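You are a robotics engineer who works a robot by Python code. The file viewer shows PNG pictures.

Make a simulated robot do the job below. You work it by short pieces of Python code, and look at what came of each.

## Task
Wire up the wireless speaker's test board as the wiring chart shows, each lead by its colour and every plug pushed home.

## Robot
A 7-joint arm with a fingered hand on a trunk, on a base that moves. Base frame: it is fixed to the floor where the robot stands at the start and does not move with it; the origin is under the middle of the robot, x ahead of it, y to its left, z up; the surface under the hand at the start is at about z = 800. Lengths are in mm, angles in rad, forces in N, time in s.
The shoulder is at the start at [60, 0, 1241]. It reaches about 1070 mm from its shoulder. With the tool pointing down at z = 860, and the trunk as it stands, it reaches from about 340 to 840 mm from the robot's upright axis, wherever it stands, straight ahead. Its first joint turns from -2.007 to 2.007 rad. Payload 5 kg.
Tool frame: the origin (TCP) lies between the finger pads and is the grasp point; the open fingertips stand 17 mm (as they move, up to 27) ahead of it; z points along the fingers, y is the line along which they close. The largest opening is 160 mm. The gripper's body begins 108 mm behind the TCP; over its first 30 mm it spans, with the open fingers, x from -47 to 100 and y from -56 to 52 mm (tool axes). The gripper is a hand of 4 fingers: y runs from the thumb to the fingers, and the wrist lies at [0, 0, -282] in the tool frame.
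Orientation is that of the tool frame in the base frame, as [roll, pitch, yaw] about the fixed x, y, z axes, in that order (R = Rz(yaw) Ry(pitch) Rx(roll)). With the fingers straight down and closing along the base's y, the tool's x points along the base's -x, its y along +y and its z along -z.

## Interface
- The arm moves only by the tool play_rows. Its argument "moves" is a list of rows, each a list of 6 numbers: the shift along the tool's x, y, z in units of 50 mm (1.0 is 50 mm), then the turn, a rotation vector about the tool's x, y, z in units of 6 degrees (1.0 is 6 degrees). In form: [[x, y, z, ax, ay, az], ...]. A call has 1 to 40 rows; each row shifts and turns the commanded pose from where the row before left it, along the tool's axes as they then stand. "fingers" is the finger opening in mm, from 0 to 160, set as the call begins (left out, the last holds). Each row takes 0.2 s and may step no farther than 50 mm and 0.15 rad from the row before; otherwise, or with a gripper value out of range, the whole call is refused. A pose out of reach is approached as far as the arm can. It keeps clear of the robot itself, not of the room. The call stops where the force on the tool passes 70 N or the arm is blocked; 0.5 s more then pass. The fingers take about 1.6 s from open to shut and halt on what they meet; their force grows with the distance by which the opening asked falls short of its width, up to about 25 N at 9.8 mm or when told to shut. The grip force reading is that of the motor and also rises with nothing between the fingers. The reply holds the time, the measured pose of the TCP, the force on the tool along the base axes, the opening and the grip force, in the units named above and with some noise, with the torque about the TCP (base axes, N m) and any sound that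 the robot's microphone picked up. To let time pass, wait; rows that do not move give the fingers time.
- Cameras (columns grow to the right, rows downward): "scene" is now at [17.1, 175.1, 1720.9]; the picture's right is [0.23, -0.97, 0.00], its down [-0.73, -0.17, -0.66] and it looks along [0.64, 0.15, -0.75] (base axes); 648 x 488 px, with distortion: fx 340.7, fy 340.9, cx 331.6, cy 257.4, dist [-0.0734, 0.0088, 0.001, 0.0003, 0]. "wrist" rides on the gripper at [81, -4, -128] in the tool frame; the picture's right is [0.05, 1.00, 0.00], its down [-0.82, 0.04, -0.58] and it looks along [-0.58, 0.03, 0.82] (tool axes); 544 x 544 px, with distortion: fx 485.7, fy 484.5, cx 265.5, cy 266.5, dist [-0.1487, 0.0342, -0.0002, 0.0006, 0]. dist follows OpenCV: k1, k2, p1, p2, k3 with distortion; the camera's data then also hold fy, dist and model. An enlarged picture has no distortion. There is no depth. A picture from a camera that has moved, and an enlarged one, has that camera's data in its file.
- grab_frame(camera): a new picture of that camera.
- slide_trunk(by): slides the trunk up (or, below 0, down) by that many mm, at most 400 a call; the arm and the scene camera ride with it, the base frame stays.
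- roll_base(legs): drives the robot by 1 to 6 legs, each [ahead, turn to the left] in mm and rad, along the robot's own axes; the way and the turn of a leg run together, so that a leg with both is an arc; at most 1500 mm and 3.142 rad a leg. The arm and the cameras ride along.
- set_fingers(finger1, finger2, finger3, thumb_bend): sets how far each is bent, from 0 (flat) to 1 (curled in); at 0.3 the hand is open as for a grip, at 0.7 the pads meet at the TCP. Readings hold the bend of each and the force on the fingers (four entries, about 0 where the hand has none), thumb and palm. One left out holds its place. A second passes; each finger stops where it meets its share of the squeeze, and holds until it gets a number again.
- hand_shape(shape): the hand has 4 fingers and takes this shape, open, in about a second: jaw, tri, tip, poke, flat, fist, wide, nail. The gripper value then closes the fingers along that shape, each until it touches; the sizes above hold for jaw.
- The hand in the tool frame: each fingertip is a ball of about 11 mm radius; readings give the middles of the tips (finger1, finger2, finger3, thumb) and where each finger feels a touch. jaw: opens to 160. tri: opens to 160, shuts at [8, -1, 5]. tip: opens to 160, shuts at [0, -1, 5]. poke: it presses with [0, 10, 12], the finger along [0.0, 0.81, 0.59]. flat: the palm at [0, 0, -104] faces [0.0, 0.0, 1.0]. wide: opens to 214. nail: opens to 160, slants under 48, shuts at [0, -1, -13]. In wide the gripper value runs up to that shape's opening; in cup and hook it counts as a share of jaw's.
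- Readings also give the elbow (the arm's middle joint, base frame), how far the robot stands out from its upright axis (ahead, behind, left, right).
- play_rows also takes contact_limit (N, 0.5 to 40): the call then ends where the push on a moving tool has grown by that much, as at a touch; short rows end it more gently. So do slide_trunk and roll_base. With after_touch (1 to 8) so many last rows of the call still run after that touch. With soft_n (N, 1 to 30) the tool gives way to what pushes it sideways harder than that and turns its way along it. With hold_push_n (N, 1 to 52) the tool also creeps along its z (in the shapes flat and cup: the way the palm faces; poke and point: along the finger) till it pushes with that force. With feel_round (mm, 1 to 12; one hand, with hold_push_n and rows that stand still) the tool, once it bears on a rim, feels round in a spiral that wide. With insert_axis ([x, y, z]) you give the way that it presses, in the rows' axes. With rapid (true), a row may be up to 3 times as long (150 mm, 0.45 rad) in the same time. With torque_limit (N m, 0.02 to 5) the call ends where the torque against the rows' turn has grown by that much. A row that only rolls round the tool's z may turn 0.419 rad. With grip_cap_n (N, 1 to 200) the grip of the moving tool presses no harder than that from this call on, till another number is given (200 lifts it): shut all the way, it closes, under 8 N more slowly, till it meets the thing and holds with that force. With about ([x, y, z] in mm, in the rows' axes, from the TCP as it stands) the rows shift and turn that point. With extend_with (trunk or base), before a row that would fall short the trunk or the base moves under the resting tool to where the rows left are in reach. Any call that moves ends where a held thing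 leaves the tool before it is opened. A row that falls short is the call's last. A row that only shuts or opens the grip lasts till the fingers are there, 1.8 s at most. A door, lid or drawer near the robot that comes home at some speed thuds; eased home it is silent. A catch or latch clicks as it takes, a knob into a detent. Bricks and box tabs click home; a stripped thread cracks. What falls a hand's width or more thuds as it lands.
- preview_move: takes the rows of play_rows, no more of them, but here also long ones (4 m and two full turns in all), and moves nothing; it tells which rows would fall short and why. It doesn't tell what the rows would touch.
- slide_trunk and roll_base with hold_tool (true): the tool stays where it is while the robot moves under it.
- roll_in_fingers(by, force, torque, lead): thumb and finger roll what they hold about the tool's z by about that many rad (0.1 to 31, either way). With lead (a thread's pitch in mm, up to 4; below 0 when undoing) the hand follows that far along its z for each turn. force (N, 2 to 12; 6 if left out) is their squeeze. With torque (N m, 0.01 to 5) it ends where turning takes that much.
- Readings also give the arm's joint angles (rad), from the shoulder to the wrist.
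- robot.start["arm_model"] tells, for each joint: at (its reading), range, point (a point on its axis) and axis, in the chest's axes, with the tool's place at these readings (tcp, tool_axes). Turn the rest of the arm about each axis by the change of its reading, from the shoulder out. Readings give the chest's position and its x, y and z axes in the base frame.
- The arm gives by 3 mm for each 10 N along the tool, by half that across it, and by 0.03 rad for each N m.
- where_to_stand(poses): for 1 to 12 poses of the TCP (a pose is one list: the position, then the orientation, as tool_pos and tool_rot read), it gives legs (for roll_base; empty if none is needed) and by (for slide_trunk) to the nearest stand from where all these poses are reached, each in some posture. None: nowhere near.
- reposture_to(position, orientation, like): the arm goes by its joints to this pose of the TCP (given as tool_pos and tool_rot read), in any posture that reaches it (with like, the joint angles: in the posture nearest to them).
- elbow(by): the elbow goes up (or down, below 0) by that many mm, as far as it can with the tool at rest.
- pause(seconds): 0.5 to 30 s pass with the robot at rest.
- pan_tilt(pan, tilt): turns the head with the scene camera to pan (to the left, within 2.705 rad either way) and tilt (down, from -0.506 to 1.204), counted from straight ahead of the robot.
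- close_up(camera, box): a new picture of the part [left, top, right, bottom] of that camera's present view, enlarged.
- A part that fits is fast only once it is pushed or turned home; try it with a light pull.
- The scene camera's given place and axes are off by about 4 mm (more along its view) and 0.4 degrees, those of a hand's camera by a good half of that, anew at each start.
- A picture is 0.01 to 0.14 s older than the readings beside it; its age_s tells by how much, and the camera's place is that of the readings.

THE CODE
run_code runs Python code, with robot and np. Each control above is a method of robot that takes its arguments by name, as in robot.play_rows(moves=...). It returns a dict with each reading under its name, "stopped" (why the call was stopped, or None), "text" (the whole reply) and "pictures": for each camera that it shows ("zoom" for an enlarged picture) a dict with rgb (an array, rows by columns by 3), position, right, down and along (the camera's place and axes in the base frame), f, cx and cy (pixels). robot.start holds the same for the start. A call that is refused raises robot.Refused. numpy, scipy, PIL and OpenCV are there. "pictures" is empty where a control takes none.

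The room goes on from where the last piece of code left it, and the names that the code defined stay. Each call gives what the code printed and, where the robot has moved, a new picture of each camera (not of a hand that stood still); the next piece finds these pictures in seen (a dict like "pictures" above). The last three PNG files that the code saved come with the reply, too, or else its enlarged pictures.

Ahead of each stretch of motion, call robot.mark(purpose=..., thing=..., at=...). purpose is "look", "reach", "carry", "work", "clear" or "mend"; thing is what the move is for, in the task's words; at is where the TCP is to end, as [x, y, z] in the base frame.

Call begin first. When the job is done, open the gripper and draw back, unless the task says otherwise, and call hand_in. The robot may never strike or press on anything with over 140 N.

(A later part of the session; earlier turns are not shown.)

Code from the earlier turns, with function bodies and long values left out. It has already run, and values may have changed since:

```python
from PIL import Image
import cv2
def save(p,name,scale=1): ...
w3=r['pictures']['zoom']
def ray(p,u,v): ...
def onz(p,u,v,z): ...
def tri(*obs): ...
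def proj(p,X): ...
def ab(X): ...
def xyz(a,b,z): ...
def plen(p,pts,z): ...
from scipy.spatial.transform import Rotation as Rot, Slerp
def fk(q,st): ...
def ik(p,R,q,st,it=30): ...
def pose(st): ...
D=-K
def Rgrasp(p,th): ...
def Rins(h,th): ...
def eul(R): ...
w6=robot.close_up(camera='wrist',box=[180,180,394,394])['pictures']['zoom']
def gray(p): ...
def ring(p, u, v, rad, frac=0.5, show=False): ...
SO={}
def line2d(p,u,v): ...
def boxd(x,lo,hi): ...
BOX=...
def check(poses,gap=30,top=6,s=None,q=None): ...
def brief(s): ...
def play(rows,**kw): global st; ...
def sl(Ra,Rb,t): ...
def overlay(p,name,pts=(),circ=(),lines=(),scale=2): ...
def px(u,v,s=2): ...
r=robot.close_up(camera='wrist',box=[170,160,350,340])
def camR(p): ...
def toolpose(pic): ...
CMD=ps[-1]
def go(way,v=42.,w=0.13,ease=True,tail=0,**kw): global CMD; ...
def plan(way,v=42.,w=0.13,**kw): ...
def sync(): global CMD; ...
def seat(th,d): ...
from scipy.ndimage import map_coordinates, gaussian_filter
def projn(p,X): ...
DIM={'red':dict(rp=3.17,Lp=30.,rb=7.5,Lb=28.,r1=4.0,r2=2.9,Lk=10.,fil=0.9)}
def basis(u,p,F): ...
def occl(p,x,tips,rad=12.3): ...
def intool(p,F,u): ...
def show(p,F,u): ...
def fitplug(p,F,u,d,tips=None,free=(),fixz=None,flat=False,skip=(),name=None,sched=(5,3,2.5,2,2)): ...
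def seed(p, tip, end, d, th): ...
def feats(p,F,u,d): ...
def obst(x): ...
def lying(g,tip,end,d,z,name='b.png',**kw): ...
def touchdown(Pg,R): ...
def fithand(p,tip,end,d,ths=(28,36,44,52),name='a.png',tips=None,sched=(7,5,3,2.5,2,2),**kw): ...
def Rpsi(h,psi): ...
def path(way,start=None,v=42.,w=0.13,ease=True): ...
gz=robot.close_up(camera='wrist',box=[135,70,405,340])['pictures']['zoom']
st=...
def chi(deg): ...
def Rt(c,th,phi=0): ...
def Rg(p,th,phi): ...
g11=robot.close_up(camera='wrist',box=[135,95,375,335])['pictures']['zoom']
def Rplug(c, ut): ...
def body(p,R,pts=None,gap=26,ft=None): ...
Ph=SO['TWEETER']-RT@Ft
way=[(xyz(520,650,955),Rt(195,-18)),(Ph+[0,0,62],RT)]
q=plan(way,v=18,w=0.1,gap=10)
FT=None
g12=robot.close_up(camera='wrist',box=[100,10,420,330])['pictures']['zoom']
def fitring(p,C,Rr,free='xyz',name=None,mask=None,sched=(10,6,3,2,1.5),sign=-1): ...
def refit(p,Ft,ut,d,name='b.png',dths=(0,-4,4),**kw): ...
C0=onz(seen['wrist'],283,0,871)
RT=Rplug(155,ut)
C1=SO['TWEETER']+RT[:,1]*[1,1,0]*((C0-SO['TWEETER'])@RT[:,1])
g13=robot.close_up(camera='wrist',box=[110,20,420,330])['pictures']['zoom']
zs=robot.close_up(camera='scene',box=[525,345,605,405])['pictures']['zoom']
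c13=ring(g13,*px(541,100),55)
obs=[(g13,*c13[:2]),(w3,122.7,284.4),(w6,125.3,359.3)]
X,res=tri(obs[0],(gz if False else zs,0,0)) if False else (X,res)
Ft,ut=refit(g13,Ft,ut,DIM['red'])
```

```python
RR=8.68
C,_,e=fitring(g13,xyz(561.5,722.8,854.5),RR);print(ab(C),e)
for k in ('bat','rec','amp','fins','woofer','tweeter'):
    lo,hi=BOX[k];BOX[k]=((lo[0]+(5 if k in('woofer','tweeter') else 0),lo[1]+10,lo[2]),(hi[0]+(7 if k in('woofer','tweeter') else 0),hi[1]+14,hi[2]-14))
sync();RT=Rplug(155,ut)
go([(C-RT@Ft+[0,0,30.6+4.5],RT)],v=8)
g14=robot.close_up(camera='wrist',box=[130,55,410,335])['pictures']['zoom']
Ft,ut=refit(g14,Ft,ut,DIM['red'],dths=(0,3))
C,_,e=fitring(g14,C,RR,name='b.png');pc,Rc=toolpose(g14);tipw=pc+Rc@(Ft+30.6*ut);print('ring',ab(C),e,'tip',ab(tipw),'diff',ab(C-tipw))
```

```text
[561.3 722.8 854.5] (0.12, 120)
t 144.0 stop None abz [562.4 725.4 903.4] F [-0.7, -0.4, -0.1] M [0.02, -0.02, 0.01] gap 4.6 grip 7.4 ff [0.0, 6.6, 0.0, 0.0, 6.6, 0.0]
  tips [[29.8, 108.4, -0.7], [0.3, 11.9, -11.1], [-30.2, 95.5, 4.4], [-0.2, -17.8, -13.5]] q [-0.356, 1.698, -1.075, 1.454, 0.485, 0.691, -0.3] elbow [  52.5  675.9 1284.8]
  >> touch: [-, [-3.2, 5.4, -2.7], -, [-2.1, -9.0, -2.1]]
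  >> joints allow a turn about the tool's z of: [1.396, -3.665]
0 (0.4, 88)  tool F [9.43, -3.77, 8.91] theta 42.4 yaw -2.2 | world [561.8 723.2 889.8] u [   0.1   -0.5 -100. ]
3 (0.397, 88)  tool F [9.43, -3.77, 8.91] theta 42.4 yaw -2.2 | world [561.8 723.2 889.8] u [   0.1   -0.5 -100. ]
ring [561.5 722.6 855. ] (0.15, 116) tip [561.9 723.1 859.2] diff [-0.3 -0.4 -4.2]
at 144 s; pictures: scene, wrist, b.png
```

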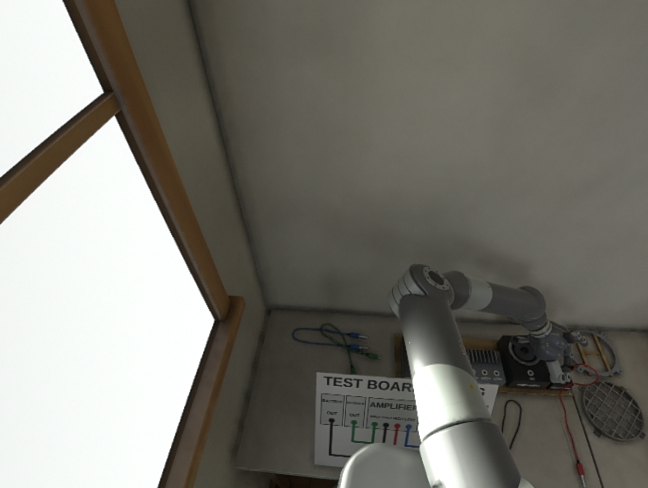

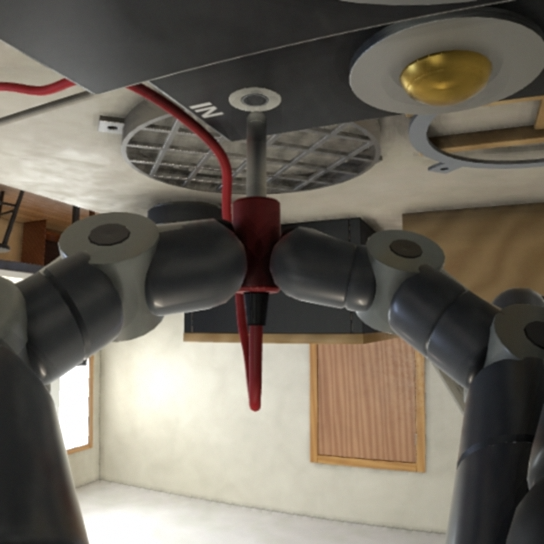

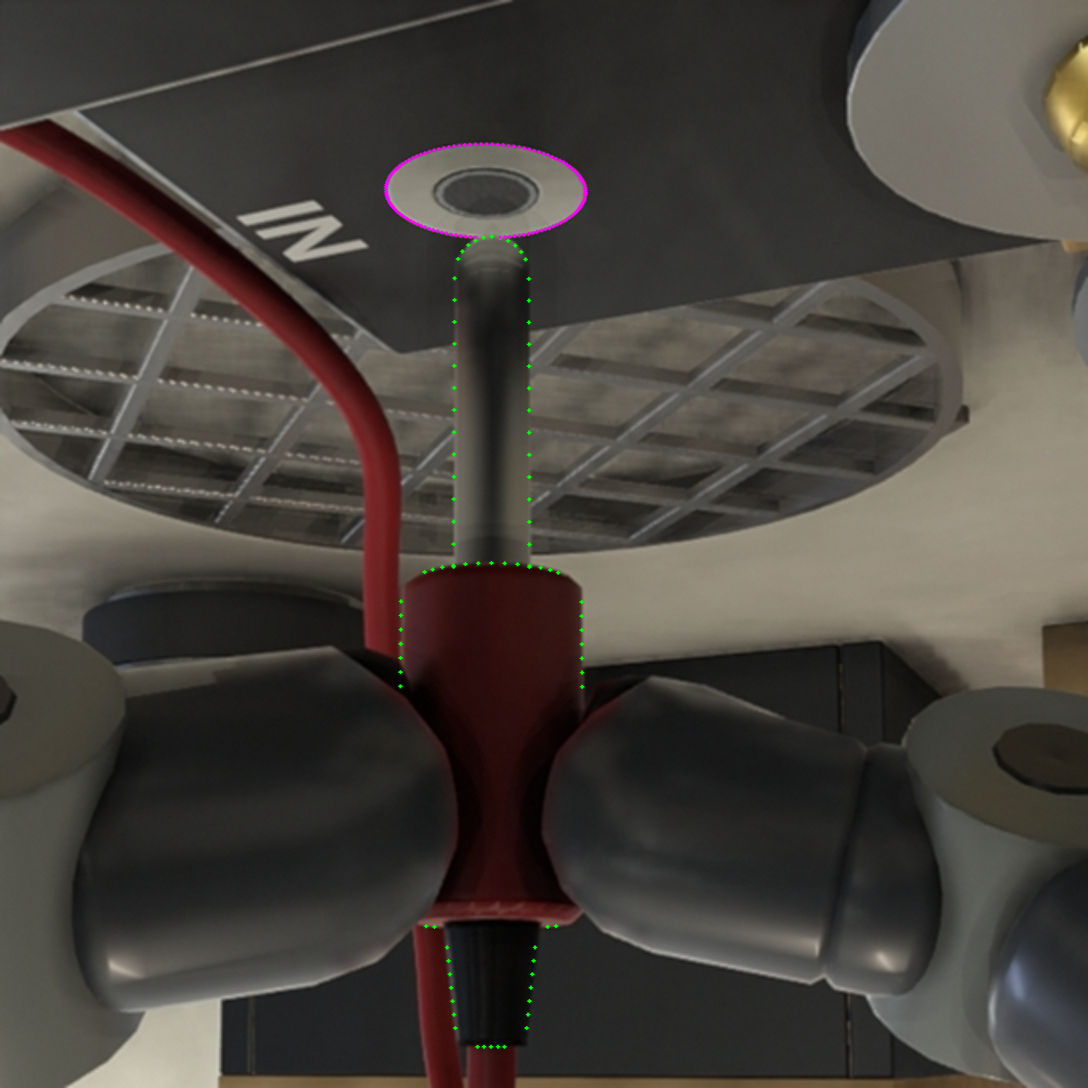

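```python
sync();dxy=(C-tipw)*[1,1,0]
robot.mark(purpose='work',thing='red lead, first plug, into TWEETER IN',at=list(CMD[0]+[0,0,-34]))
P0=CMD[0]+dxy
go([(P0+[0,0,-2],CMD[1]),(P0+[0,0,-24],CMD[1])],v=1.6,ease=False,contact_limit=2.5)
g15=robot.close_up(camera='wrist',box=[130,55,410,335])['pictures']['zoom'];save(g15,'a.png',2);print(ab(sync()[0]-P0))
```

```text
t 147.1 stop stopped in row 13: the force on the tool changed by as much as was asked; the commanded pose now lies on the row's line, as far along as the tool got abz [562.9 725.  886.3] F [0.0, -0.2, -1.0] M [0.0, -0.01, -0.01] gap 4.4 grip 12.5 ff [0.1, 10.4, 0.0, 0.1, 10.6, 0.0]
  tips [[29.8, 108.4, -0.7], [0.3, 11.9, -11.1], [-30.2, 95.5, 4.4], [-0.5, -17.5, -13.3]] q [-0.349, 1.726, -1.066, 1.429, 0.489, 0.688, -0.278] elbow [  52.9  676.1 1273.6]
  >> touch: [-, [-3.3, 5.0, -2.7], -, [-2.1, -9.0, -2.1]]
  >> joints allow a turn about the tool's z of: [1.396, -3.665]
  >> stopped in row 13: the force on the tool changed by as much as was asked; the commanded pose now lies on the row's line, as far along as the tool got
[ -1.1  -2.1 -16.7]
at 147 s; pictures: scene, wrist, a.png
```

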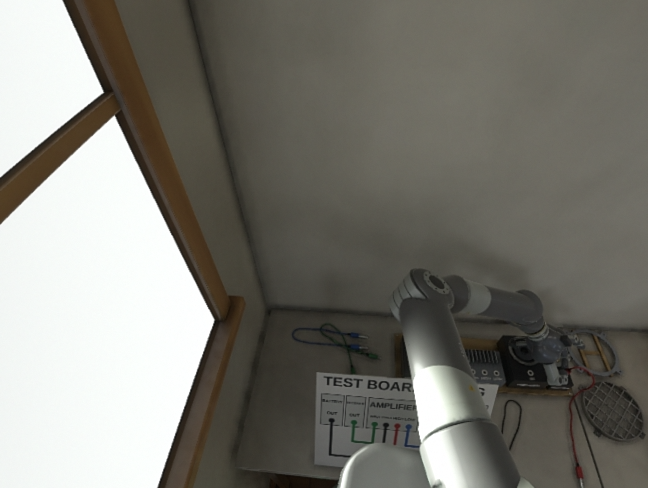

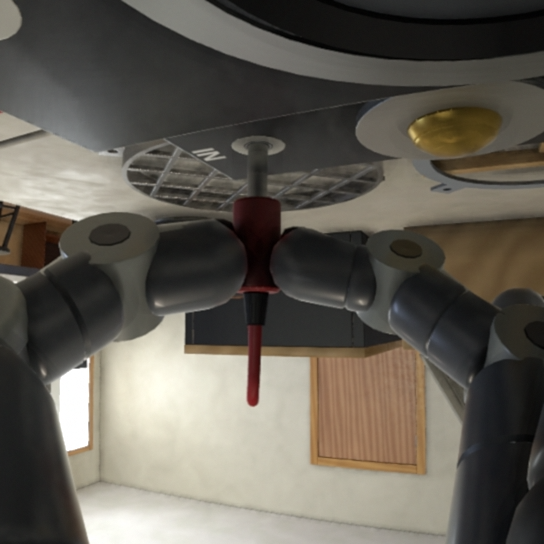

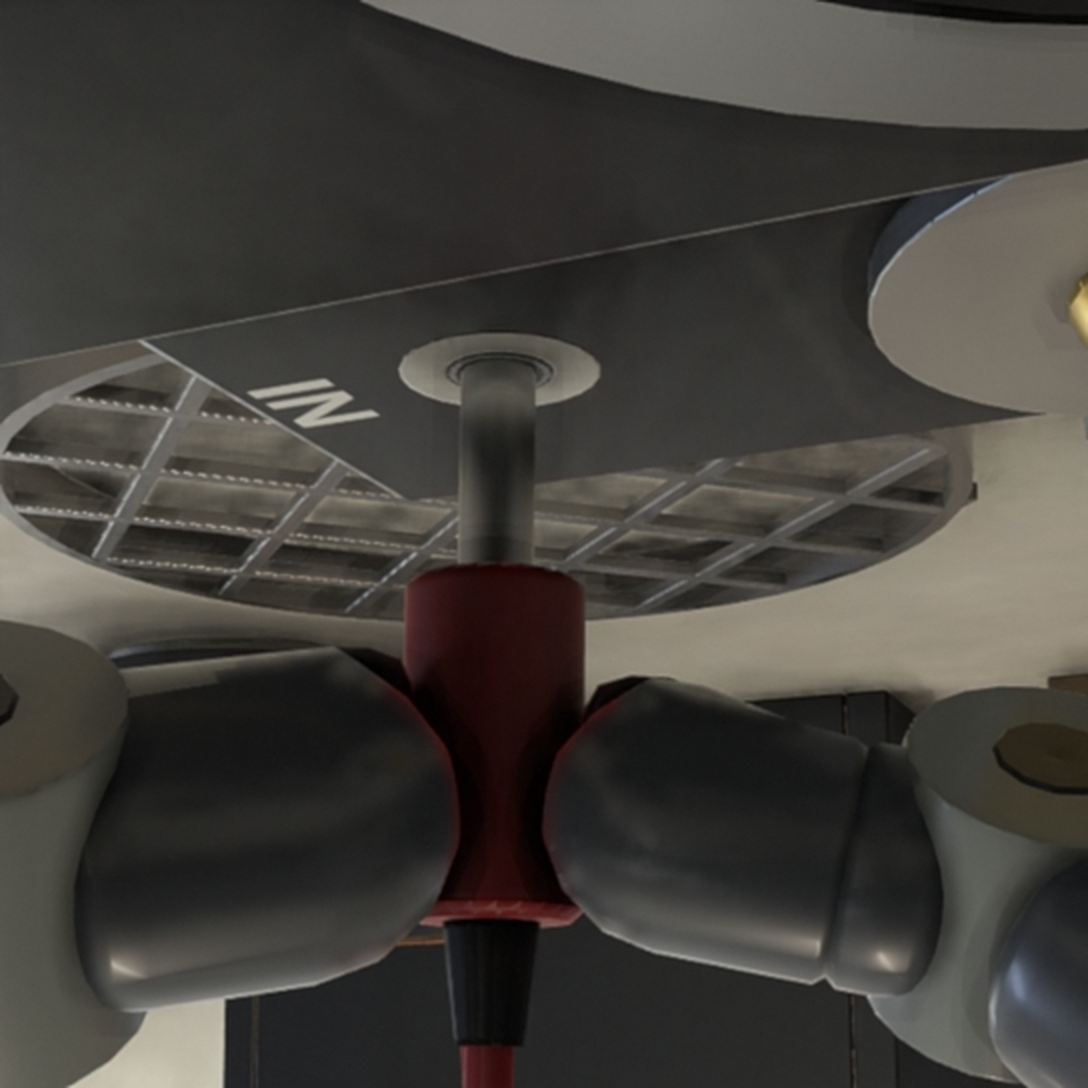

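```python
P0=CMD[0].copy()
go([(P0+[0,0,-19.5],CMD[1])],v=1.3,ease=False,contact_limit=7)
g15=robot.close_up(camera='wrist',box=[130,55,410,335])['pictures']['zoom'];save(g15,'a.png',2);print(ab(sync()[0]-P0))
```

```text
t 149.7 stop stopped in row 11: the force on the tool changed by as much as was asked; the commanded pose now lies on the row's line, as far along as the tool got abz [563.2 725.6 880.5] F [-1.2, 0.1, -0.4] M [0.03, 0.03, -0.02] gap 4.4 grip 16.2 ff [0.2, 13.6, 0.0, 0.0, 14.6, 0.0]
  tips [[29.9, 100.9, 2.2], [0.3, 11.9, -11.1], [-30.2, 95.5, 4.4], [0.3, -16.6, -14.6]] q [-0.344, 1.738, -1.065, 1.412, 0.487, 0.689, -0.267] elbow [  55.5  676.9 1271.1]
  >> touch: [-, [-3.1, 5.1, -1.9], -, [-2.2, -8.7, -0.5]]
  >> joints allow a turn about the tool's z of: [1.222, -3.665]
  >> stopped in row 11: the force on the tool changed by as much as was asked; the commanded pose now lies on the row's line, as far along as the tool got
[ 0.8  0.8 -6.5]
at 150 s; pictures: scene, wrist, a.png
```

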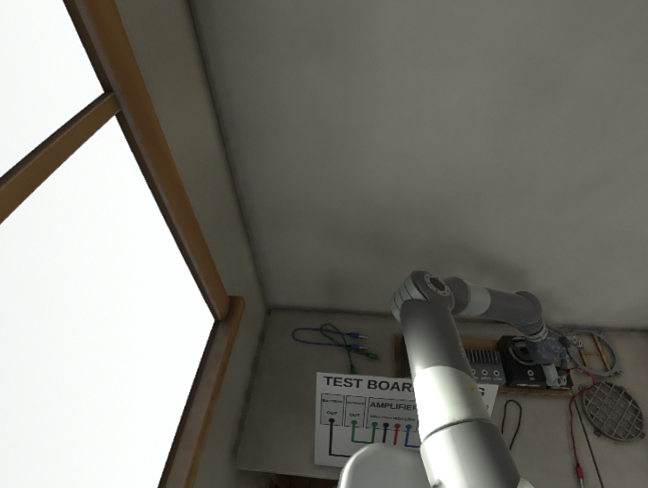

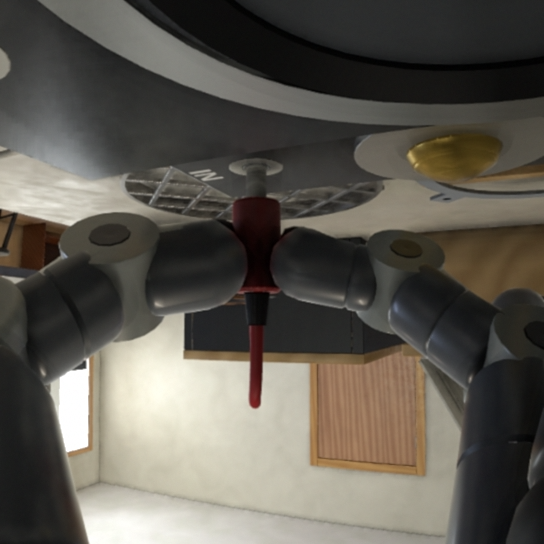

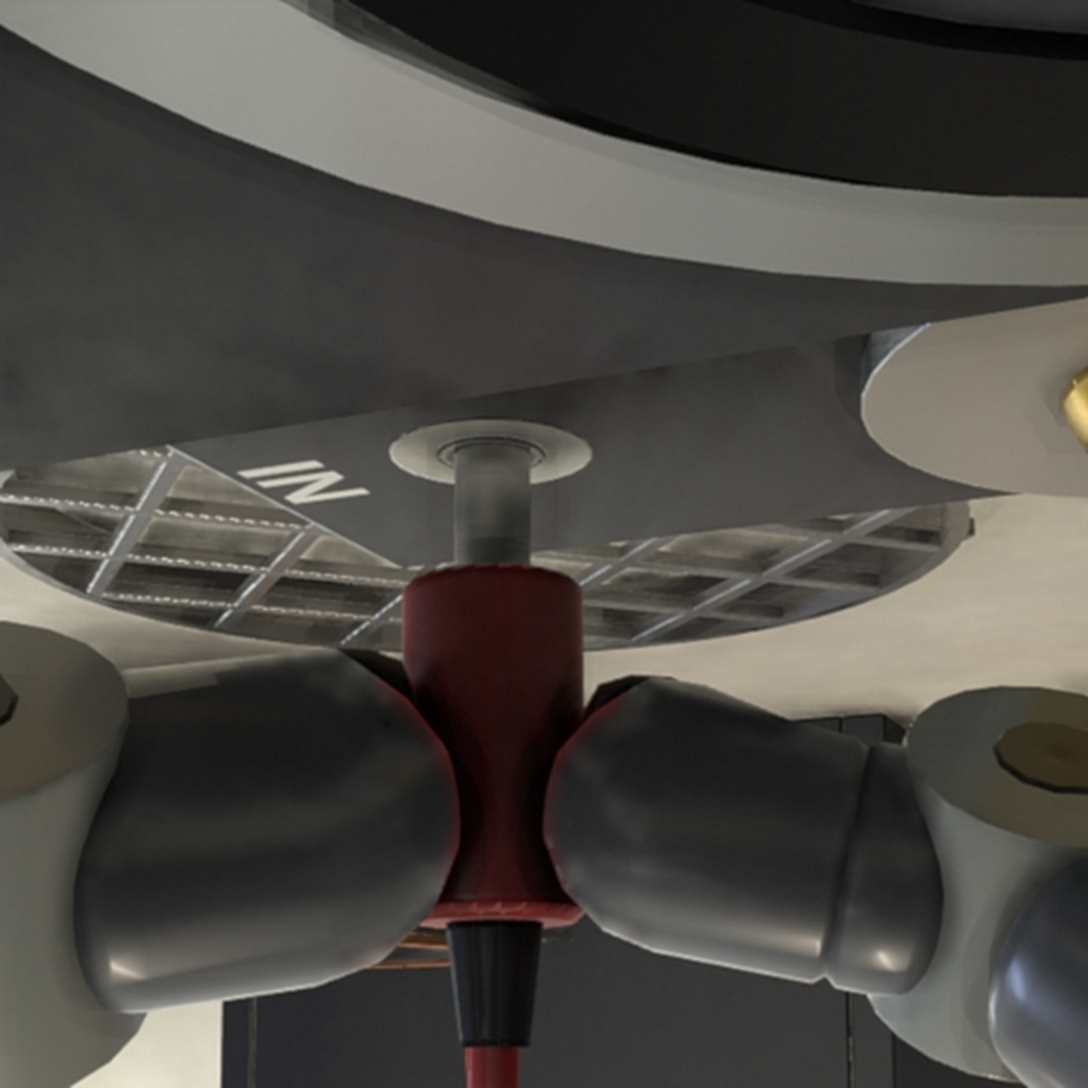

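```python
P0=CMD[0].copy()
go([(P0+[0,0,-4],CMD[1])],v=1.4,ease=False,tail=2)
g15=robot.close_up(camera='wrist',box=[130,55,410,335])['pictures']['zoom'];save(g15,'a.png',2);print(ab(toolpose(g15)[0]-P0))
```

```text
t 150.9 stop None abz [564.  725.5 877.8] F [0.3, 0.6, 3.6] M [-0.01, -0.03, -0.04] gap 4.4 grip 15.7 ff [2.5, 13.0, 0.0, 0.1, 14.9, 0.0]
  tips [[30.6, 99.6, 1.5], [0.3, 11.9, -11.1], [-30.2, 95.5, 4.4], [0.3, -17.6, -14.2]] q [-0.346, 1.745, -1.063, 1.412, 0.49, 0.681, -0.258] elbow [  56.7  671.6 1264.1]
  >> mean force: [0.83, 0.22, 4.63]
  >> touch: [[30.0, 92.1, 5.9], [-4.7, 4.7, -2.0], -, [-4.1, -9.6, -1.1]]
  >> joints allow a turn about the tool's z of: [1.222, -3.665]
[ 0.1  0.8 -3. ]
at 151 s; pictures: scene, wrist, a.png
```

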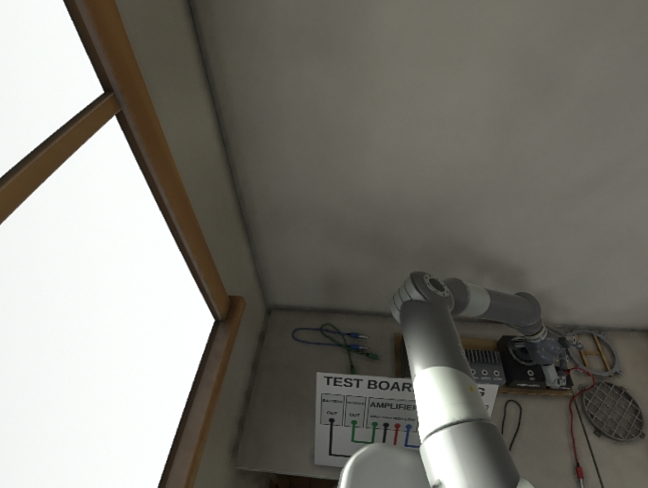

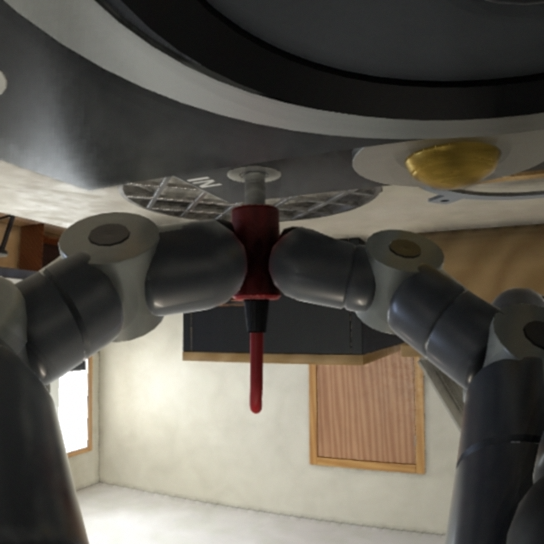

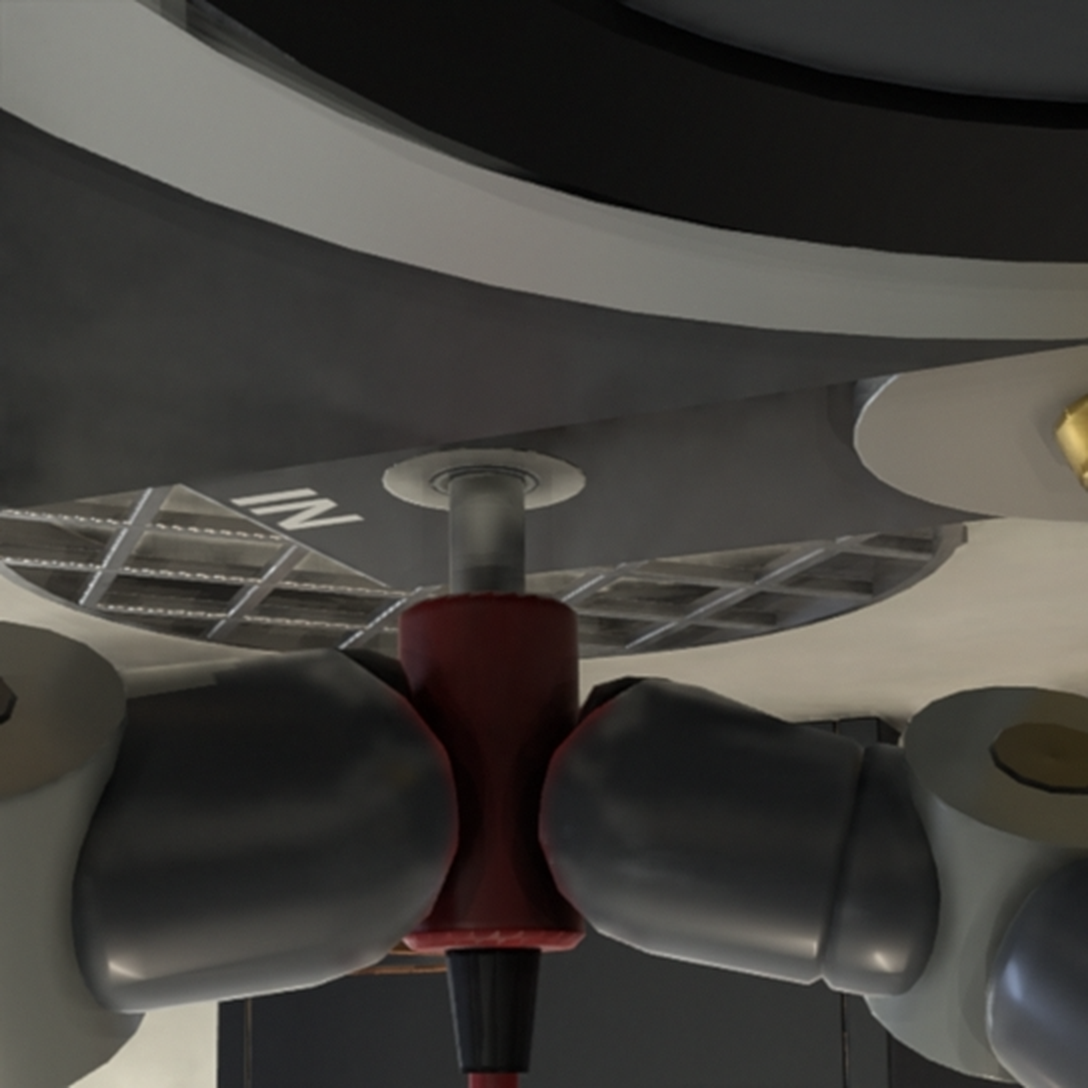

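```python
Cn,_,e=fitring(g15,C,RR,sched=(6,3,2,1.5));print(ab(Cn),e)
SO['TWEETER']=C.copy()
SP=np.array([0,-1.6,-13.3])
def padpose(Fw,c,psi,up=20.,inward=1.0):
    R=Rt(c,-psi);th=np.radians(90-psi);n=np.array([np.sin(th),0,-np.cos(th)])
    return Fw+[0,0,up]-R@(SP+inward*n),R
Fw=C+[0,0,10.2];Pp,Rp=padpose(Fw,140,28)
sync();FT=(95,4);q=plan([(Pp,Rp)],gap=20);check([(Pp-[0,0,10.5],Rp)],q=q,gap=10);FT=None
robot.mark(purpose='work',thing='red lead, first plug, push home in TWEETER IN',at=list(Pp-[0,0,10]))
play([[0]*6],fingers=22)
go([(Pp,Rp)],v=8,w=0.09)
g16=robot.close_up(camera='wrist',box=[130,95,410,375])['pictures']['zoom'];save(g16,'a.png',2)
```

```text
[561.4 721.7 854.6] (0.21, 105)
5 rows; ikerr 0.0 q [-0.06, 1.54, -0.93, 1.3, 0.52, 0.89, -0.44] elbow [ 161.2  679.6 1339.6]
   [((-6.7, 1), ('f1', 'tweeter')), ((5.6, 0), ('thm', 'woofer')), ((10.1, 4), ('f2', 'tweeter')), ((11.1, 0), ('th', 'tweeter')), ((12.2, 0), ('thm', 'tweeter')), ((14.1, 0), ('cam', 'woofer'))]
1 rows; ikerr 0.0 q [-0.06, 1.56, -0.92, 1.29, 0.52, 0.88, -0.43] elbow [ 163.3  678.9 1331.7]
   [((-0.4, 0), ('f2', 'tweeter')), ((-0.1, 0), ('f1', 'tweeter')), ((1.4, 0), ('th', 'tweeter')), ((3.1, 0), ('thm', 'tweeter')), ((4.7, 0), ('thm', 'woofer')), ((10.1, 0), ('f2m', 'tweeter'))]
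t 152.8 stop None abz [563.9 725.5 877.7] F [-0.4, 0.5, 0.6] M [0.06, 0.01, 0.0] gap 21.9 grip 0.1 ff [0.1, 0.1, 0.1, 0.0, 0.1, 0.1]
  tips [[29.3, 122.8, -13.5], [-0.2, 21.4, -11.6], [-29.6, 124.2, -13.1], [1.1, -24.1, -13.8]] q [-0.344, 1.744, -1.063, 1.41, 0.489, 0.684, -0.26] elbow [  55.8  675.3 1267.3]
  >> mean force: [0.19, 0.11, 0.39]
  >> joints allow a turn about the tool's z of: [1.222, -3.665]
t 154.5 stop None abz [568.3 719.7 873. ] F [-0.6, 0.3, -0.6] M [-0.02, 0.01, 0.04] gap 21.8 grip 0.1 ff [0.0, 0.0, 0.0, 0.0, 0.0, 0.0]
  tips [[30.1, 122.2, -11.9], [-0.2, 21.4, -11.6], [-29.7, 125.7, -16.0], [1.1, -24.1, -13.8]] q [-0.058, 1.543, -0.923, 1.297, 0.503, 0.894, -0.435] elbow [ 161.3  678.4 1338.8]
  >> joints allow a turn about the tool's z of: [3.316, -3.316]
at 155 s; pictures: scene, wrist, a.png
```

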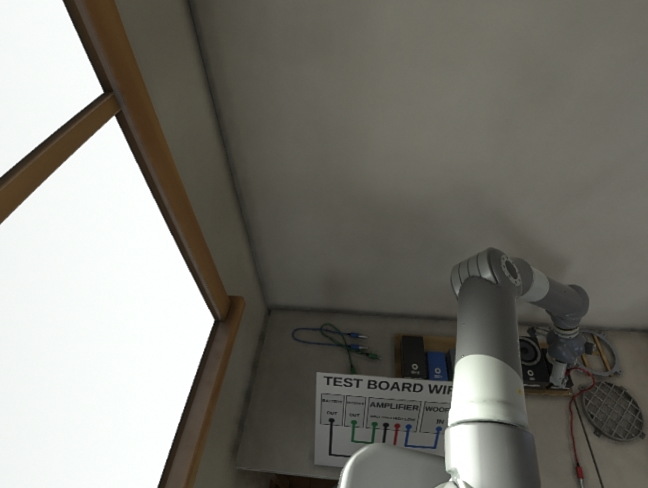

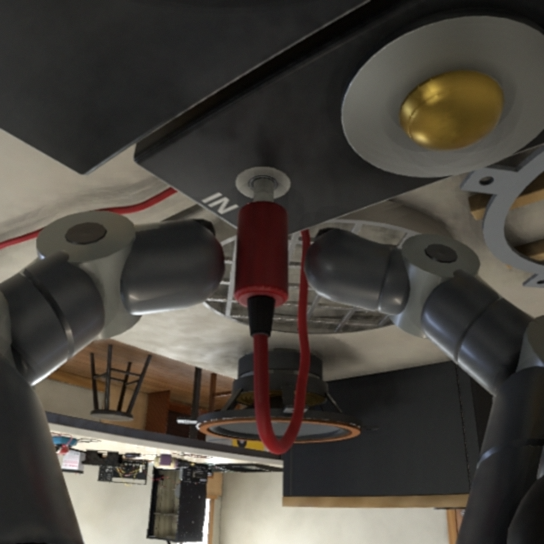

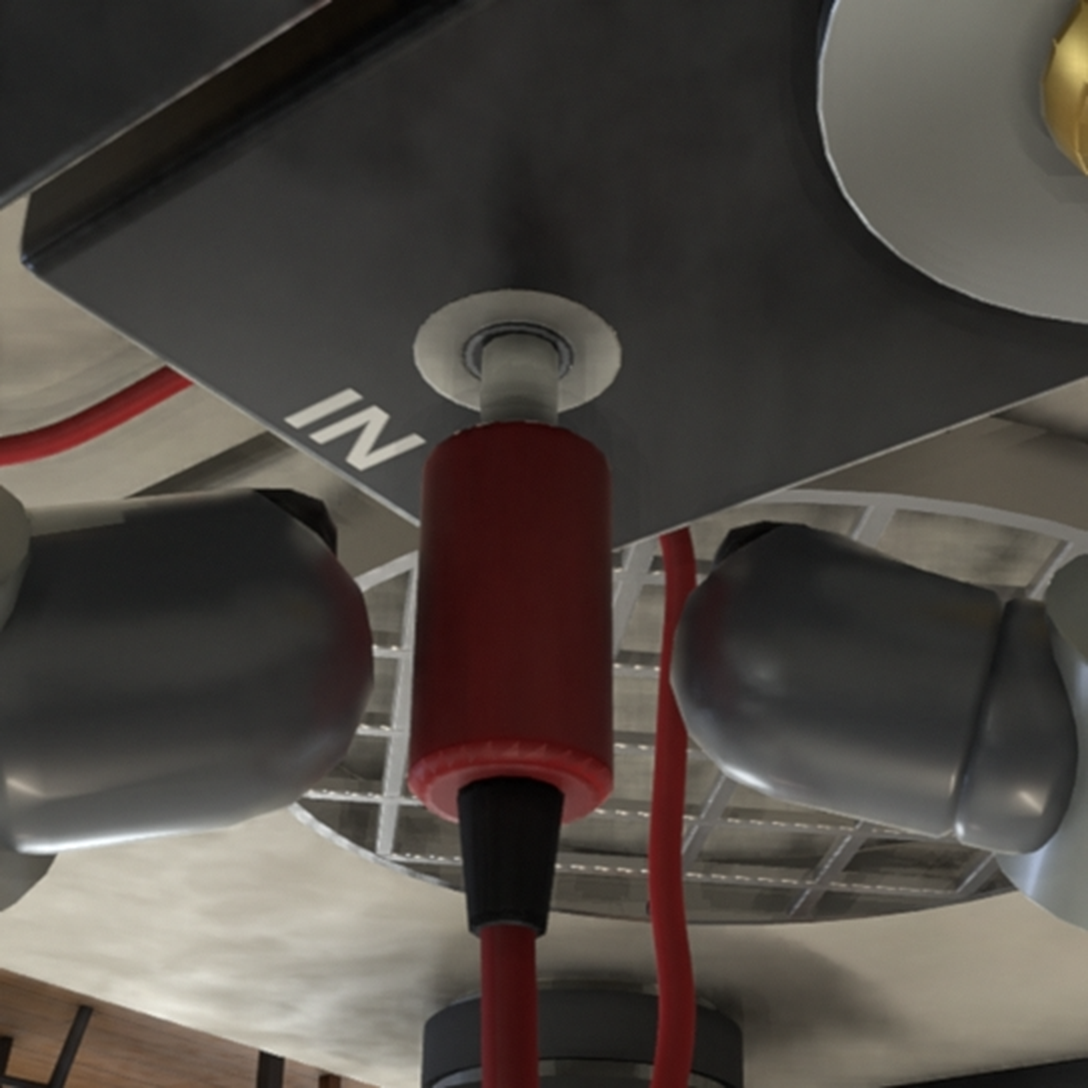

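```python
import inspect
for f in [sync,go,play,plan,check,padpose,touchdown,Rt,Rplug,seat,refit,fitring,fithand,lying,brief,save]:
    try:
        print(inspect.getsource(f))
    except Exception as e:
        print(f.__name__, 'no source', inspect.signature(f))
print({k:st[k] for k in st if k not in ('pictures','text')})
r=robot.close_up(camera='wrist',box=[130,55,410,335]); save(r['pictures']['zoom'],'h0',1)
r=robot.grab_frame(camera='scene'); save(r['pictures']['scene'],'h1',2)
```

```text
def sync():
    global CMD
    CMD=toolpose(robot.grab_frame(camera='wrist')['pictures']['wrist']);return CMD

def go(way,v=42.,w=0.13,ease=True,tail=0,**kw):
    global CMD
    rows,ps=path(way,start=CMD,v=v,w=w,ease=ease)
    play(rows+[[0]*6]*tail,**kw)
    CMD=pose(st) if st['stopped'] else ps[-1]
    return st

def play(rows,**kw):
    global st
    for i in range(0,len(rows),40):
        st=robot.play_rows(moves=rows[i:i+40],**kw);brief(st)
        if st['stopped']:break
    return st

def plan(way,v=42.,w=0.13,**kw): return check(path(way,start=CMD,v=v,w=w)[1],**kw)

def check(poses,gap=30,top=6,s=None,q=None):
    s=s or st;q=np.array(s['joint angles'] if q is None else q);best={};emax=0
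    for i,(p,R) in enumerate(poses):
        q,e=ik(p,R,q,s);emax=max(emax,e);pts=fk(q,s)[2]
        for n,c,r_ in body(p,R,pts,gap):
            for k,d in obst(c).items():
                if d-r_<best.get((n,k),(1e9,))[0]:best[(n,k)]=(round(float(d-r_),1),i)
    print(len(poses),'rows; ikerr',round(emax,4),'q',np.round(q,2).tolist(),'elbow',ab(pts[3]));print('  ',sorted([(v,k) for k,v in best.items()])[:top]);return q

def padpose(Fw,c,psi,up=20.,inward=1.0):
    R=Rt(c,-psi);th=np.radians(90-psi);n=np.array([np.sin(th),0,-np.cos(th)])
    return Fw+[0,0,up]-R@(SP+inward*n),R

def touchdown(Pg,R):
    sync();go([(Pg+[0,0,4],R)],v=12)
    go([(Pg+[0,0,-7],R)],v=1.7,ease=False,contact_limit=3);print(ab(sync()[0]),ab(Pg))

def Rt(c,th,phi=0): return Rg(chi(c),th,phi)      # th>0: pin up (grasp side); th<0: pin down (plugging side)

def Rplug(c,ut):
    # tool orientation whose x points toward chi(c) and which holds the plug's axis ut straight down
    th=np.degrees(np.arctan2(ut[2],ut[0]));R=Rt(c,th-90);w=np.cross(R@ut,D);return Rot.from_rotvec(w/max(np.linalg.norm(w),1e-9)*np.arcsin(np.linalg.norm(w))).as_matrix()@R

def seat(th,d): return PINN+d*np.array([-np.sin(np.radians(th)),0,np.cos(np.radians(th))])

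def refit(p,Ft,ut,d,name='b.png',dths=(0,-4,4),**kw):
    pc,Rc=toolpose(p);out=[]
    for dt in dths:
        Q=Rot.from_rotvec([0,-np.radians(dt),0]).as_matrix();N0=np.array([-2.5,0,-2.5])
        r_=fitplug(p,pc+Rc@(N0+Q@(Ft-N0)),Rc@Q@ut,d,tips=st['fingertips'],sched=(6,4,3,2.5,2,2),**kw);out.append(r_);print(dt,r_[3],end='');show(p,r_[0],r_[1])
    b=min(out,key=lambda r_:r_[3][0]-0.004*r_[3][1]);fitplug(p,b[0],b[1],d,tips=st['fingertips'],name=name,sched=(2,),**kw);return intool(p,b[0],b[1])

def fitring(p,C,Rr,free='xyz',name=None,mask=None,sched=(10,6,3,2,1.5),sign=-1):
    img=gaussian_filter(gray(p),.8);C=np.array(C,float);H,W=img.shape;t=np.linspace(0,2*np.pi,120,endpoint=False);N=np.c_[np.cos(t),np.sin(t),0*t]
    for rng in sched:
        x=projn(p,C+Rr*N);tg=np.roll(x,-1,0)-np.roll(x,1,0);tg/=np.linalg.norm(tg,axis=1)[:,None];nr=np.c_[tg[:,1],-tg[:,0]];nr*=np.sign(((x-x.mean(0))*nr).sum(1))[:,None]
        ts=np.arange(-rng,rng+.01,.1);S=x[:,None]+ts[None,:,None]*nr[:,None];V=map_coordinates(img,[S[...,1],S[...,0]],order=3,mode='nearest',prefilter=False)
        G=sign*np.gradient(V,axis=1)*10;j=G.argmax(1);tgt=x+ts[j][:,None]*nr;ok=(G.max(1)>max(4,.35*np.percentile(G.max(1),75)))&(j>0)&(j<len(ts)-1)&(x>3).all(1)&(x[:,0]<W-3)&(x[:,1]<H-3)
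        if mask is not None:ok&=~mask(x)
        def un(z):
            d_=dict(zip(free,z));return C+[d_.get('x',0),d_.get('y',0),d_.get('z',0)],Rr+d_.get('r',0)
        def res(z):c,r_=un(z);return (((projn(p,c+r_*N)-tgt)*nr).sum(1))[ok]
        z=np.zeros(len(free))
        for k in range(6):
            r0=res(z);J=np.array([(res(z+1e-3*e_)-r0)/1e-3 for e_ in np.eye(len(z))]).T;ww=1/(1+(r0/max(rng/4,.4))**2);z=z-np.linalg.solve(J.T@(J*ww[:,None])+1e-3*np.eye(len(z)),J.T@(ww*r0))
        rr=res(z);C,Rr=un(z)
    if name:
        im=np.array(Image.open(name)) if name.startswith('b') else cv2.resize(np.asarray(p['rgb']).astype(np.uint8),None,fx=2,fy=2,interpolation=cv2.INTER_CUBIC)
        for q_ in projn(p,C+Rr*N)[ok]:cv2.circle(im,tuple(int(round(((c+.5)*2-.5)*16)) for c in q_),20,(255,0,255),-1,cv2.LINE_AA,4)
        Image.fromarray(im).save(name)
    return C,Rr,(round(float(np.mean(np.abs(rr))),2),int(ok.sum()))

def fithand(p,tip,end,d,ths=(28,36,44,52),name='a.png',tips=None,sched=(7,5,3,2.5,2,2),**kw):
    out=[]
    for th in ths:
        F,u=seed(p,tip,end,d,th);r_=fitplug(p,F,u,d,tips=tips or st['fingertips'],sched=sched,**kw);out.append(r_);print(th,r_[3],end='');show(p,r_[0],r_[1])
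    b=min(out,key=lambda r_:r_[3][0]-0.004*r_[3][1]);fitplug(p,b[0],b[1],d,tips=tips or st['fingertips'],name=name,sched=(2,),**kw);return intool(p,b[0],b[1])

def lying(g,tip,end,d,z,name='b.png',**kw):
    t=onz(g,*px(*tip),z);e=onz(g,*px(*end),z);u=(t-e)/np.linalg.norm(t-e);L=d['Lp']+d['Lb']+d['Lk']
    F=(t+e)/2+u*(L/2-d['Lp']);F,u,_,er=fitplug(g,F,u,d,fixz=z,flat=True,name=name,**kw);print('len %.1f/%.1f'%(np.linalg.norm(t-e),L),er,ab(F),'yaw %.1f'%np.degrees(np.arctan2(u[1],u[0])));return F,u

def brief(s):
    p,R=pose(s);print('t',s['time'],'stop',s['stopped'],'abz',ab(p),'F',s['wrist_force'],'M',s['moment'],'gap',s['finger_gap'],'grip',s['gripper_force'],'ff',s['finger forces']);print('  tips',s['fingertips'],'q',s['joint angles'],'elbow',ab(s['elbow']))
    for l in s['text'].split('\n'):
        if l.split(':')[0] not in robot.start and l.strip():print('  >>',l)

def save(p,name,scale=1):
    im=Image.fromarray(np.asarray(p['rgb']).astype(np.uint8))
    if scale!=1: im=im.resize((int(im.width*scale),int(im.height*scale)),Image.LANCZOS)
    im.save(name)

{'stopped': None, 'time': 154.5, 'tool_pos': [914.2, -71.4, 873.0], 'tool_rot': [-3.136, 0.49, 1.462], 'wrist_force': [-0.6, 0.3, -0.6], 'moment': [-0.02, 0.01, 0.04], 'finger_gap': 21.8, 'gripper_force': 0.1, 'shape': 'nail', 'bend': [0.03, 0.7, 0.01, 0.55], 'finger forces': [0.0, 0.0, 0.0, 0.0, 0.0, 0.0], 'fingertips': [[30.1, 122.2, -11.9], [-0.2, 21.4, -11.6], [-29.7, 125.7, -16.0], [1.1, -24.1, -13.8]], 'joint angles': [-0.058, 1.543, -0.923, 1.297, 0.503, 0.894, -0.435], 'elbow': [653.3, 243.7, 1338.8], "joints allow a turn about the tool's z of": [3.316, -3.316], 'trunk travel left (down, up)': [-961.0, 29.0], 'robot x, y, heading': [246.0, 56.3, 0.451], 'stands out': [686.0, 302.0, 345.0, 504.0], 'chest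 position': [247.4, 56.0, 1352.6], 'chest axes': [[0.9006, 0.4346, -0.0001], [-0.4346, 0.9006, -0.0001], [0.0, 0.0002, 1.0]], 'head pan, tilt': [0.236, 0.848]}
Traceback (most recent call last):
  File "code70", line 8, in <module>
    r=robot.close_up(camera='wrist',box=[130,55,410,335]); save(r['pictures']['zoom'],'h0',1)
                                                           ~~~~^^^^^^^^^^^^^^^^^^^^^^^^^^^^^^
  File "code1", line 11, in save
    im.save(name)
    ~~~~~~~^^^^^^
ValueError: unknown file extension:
at 155 s; pictures: 259_zoom.png
```

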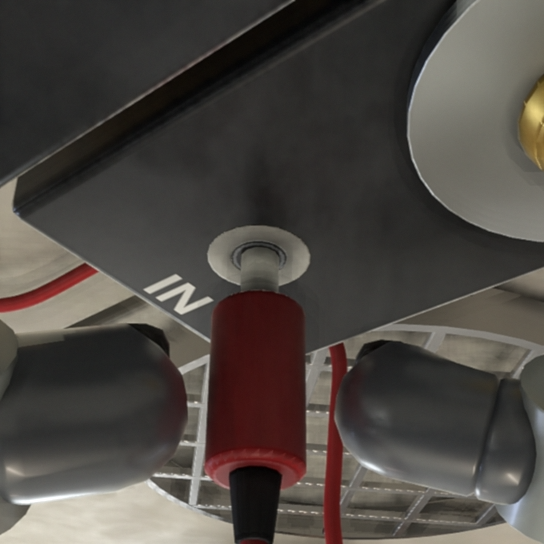

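```python
sync()
robot.mark(purpose='work',thing='red lead, plug in TWEETER IN',at=(CMD[0]+[0,0,-10]).tolist())
play([[0]*6]*2,fingers=0,grip_cap_n=25)
print(st['text'])
st=robot.set_fingers(finger1=0,finger3=0);brief(st)
r=robot.close_up(camera='wrist',box=[130,55,410,335]); save(r['pictures']['zoom'],'h0.png',1)
```

```text
t 156.0 stop None abz [569.4 718.9 872.7] F [0.3, -1.5, 0.6] M [-0.03, -0.07, -0.01] gap 8.9 grip 25.0 ff [0.0, 21.3, 0.0, 0.0, 20.6, 0.1]
  tips [[30.1, 107.9, -3.1], [-0.6, 14.1, -11.6], [-29.7, 107.9, -1.5], [0.7, -17.9, -14.9]] q [-0.058, 1.545, -0.923, 1.297, 0.504, 0.89, -0.435] elbow [ 161.3  678.4 1338.8]
  >> mean force: [0.15, -0.38, 0.18]
  >> touch: [-, [2.3, 6.6, -10.8], -, [1.8, -7.9, -15.0]]
  >> joints allow a turn about the tool's z of: [3.316, -3.316]
time: 156.0
tool_pos: [914.2, -72.8, 872.7]
tool_rot: [-3.136, 0.49, 1.462]
wrist_force: [0.3, -1.5, 0.6]
mean force: [0.15, -0.38, 0.18]
moment: [-0.03, -0.07, -0.01]
finger_gap: 8.9
gripper_force: 25.0
shape: nail
bend: [0.16, 0.73, 0.15, 0.58]
finger forces: [0.0, 21.3, 0.0, 0.0, 20.6, 0.1]
fingertips: [[30.1, 107.9, -3.1], [-0.6, 14.1, -11.6], [-29.7, 107.9, -1.5], [0.7, -17.9, -14.9]]
touch: [-, [2.3, 6.6, -10.8], -, [1.8, -7.9, -15.0]]
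joint angles: [-0.058, 1.545, -0.923, 1.297, 0.504, 0.89, -0.435]
elbow: [653.3, 243.7, 1338.8]
joints allow a turn about the tool's z of: [3.316, -3.316]
trunk travel left (down, up): [-961.0, 29.0]
robot x, y, heading: [246.0, 56.3, 0.451]
stands out: [686.0, 302.0, 345.0, 502.0]
chest position: [247.7, 55.7, 1352.6]
chest axes: [[0.9007, 0.4345, -0.0002], [-0.4345, 0.9007, 0.0001], [0.0002, -0.0001, 1.0]]
head pan, tilt: [0.236, 0.848]
t 157.0 stop None abz [569.4 718.9 872.7] F [-0.5, -1.2, -0.2] M [0.01, -0.06, -0.01] gap 131.7 grip 21.4 ff [0.1, 21.1, 0.1, 0.0, 20.7, 0.1]
  tips [[29.7, 125.4, -15.3], [-0.6, 14.1, -11.6], [-30.0, 126.0, -15.7], [0.7, -17.9, -14.9]] q [-0.058, 1.543, -0.923, 1.299, 0.504, 0.89, -0.435] elbow [ 161.3  678.4 1338.8]
  >> mean force: [-0.15, -1.03, -0.15]
  >> touch: [-, [2.3, 7.2, -10.9], -, [0.6, -8.6, -14.7]]
at 157 s; pictures: scene, wrist, h0.png
```

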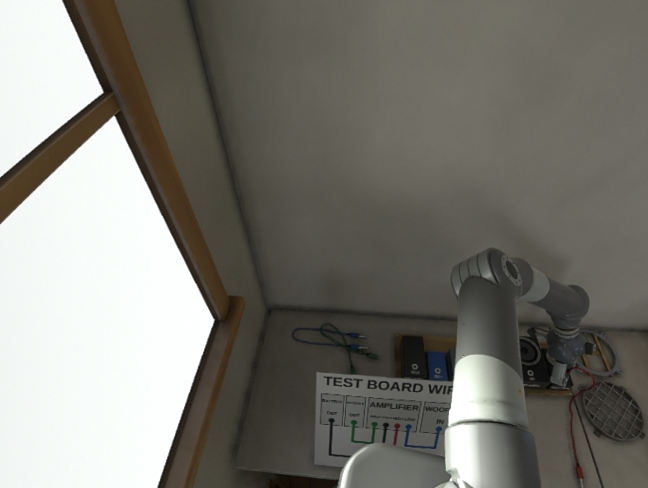

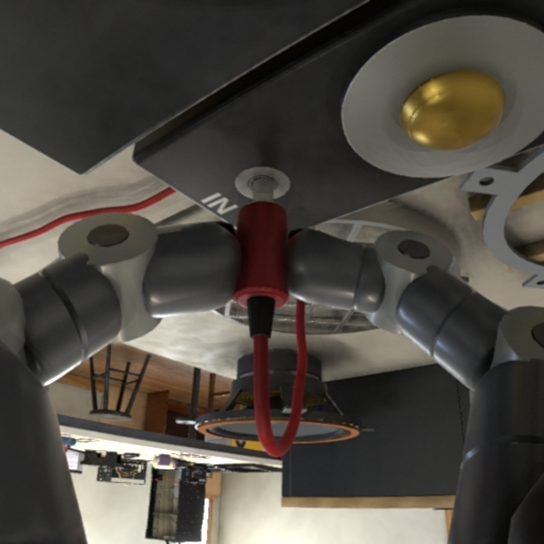

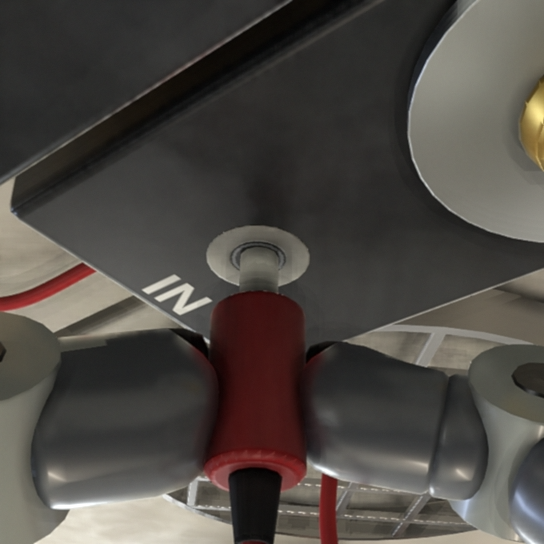

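```python
sync();P0,R0=CMD
go([(P0+[0,0,-13],R0)],v=1.6,ease=False,contact_limit=22)
r=robot.close_up(camera='wrist',box=[130,55,410,335]); save(r['pictures']['zoom'],'h0.png',1)
```

```text
t 159.2 stop None abz [569.3 719.1 864.7] F [-1.3, -2.6, 11.9] M [0.12, -0.09, 0.03] gap 131.5 grip 25.4 ff [0.0, 24.8, 0.0, 0.0, 26.0, 0.1]
  tips [[29.7, 125.4, -15.3], [0.0, 13.7, -12.9], [-30.0, 126.0, -15.7], [-0.5, -16.8, -14.8]] q [-0.051, 1.559, -0.916, 1.283, 0.508, 0.881, -0.426] elbow [ 163.9  678.9 1335.4]
  >> touch: [-, [1.9, 6.1, -10.2], -, [2.2, -7.5, -13.9]]
  >> joints allow a turn about the tool's z of: [3.316, -3.316]
at 159 s; pictures: scene, wrist, h0.png
```

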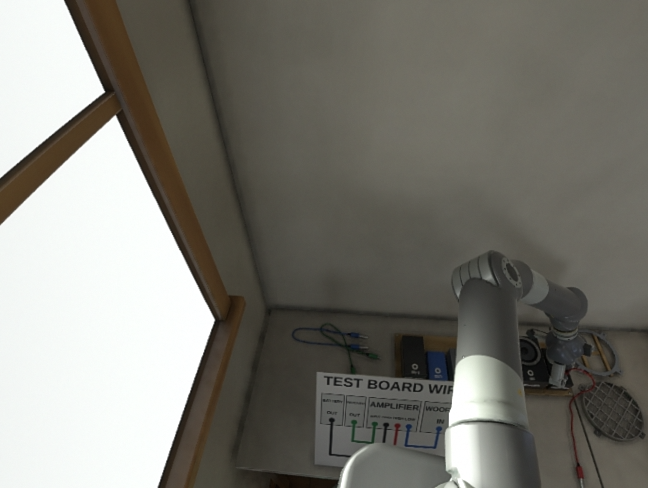

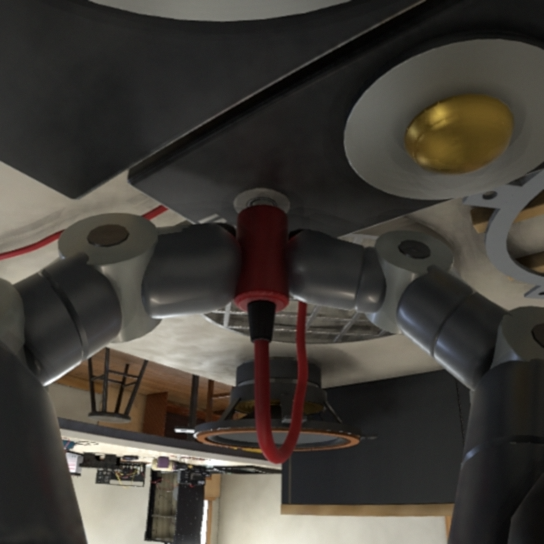

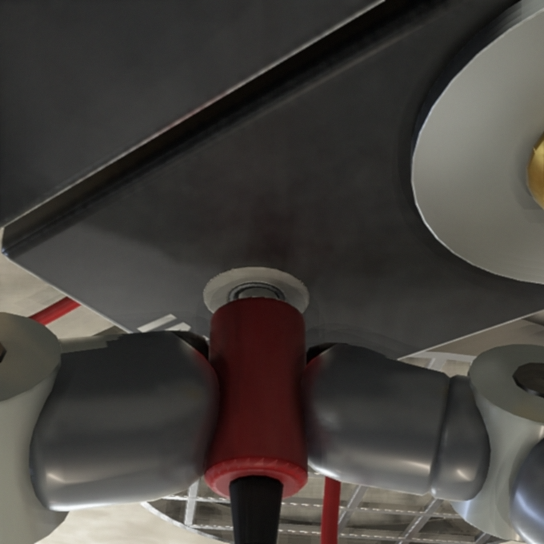

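```python
go([(P0+[0,0,-19],R0)],v=1.2,ease=False,contact_limit=14)
r=robot.close_up(camera='wrist',box=[190,130,330,270]); save(r['pictures']['zoom'],'h0.png',1)
```

```text
t 160.6 stop None abz [570.  719.  859.9] F [-2.8, -2.4, 15.4] M [0.14, -0.05, 0.02] gap 131.5 grip 26.2 ff [0.0, 24.8, 0.0, 0.0, 27.3, 0.1]
  tips [[29.7, 125.4, -15.3], [0.0, 13.7, -12.9], [-30.0, 126.0, -15.7], [-0.5, -16.8, -14.8]] q [-0.047, 1.569, -0.915, 1.272, 0.508, 0.881, -0.419] elbow [ 167.2  680.2 1331.6]
  >> touch: [-, [1.8, 7.6, -10.0], -, [3.9, -7.6, -13.1]]
  >> joints allow a turn about the tool's z of: [3.142, -3.316]
  >> heard: snap
at 161 s; pictures: scene, wrist, h0.png
```

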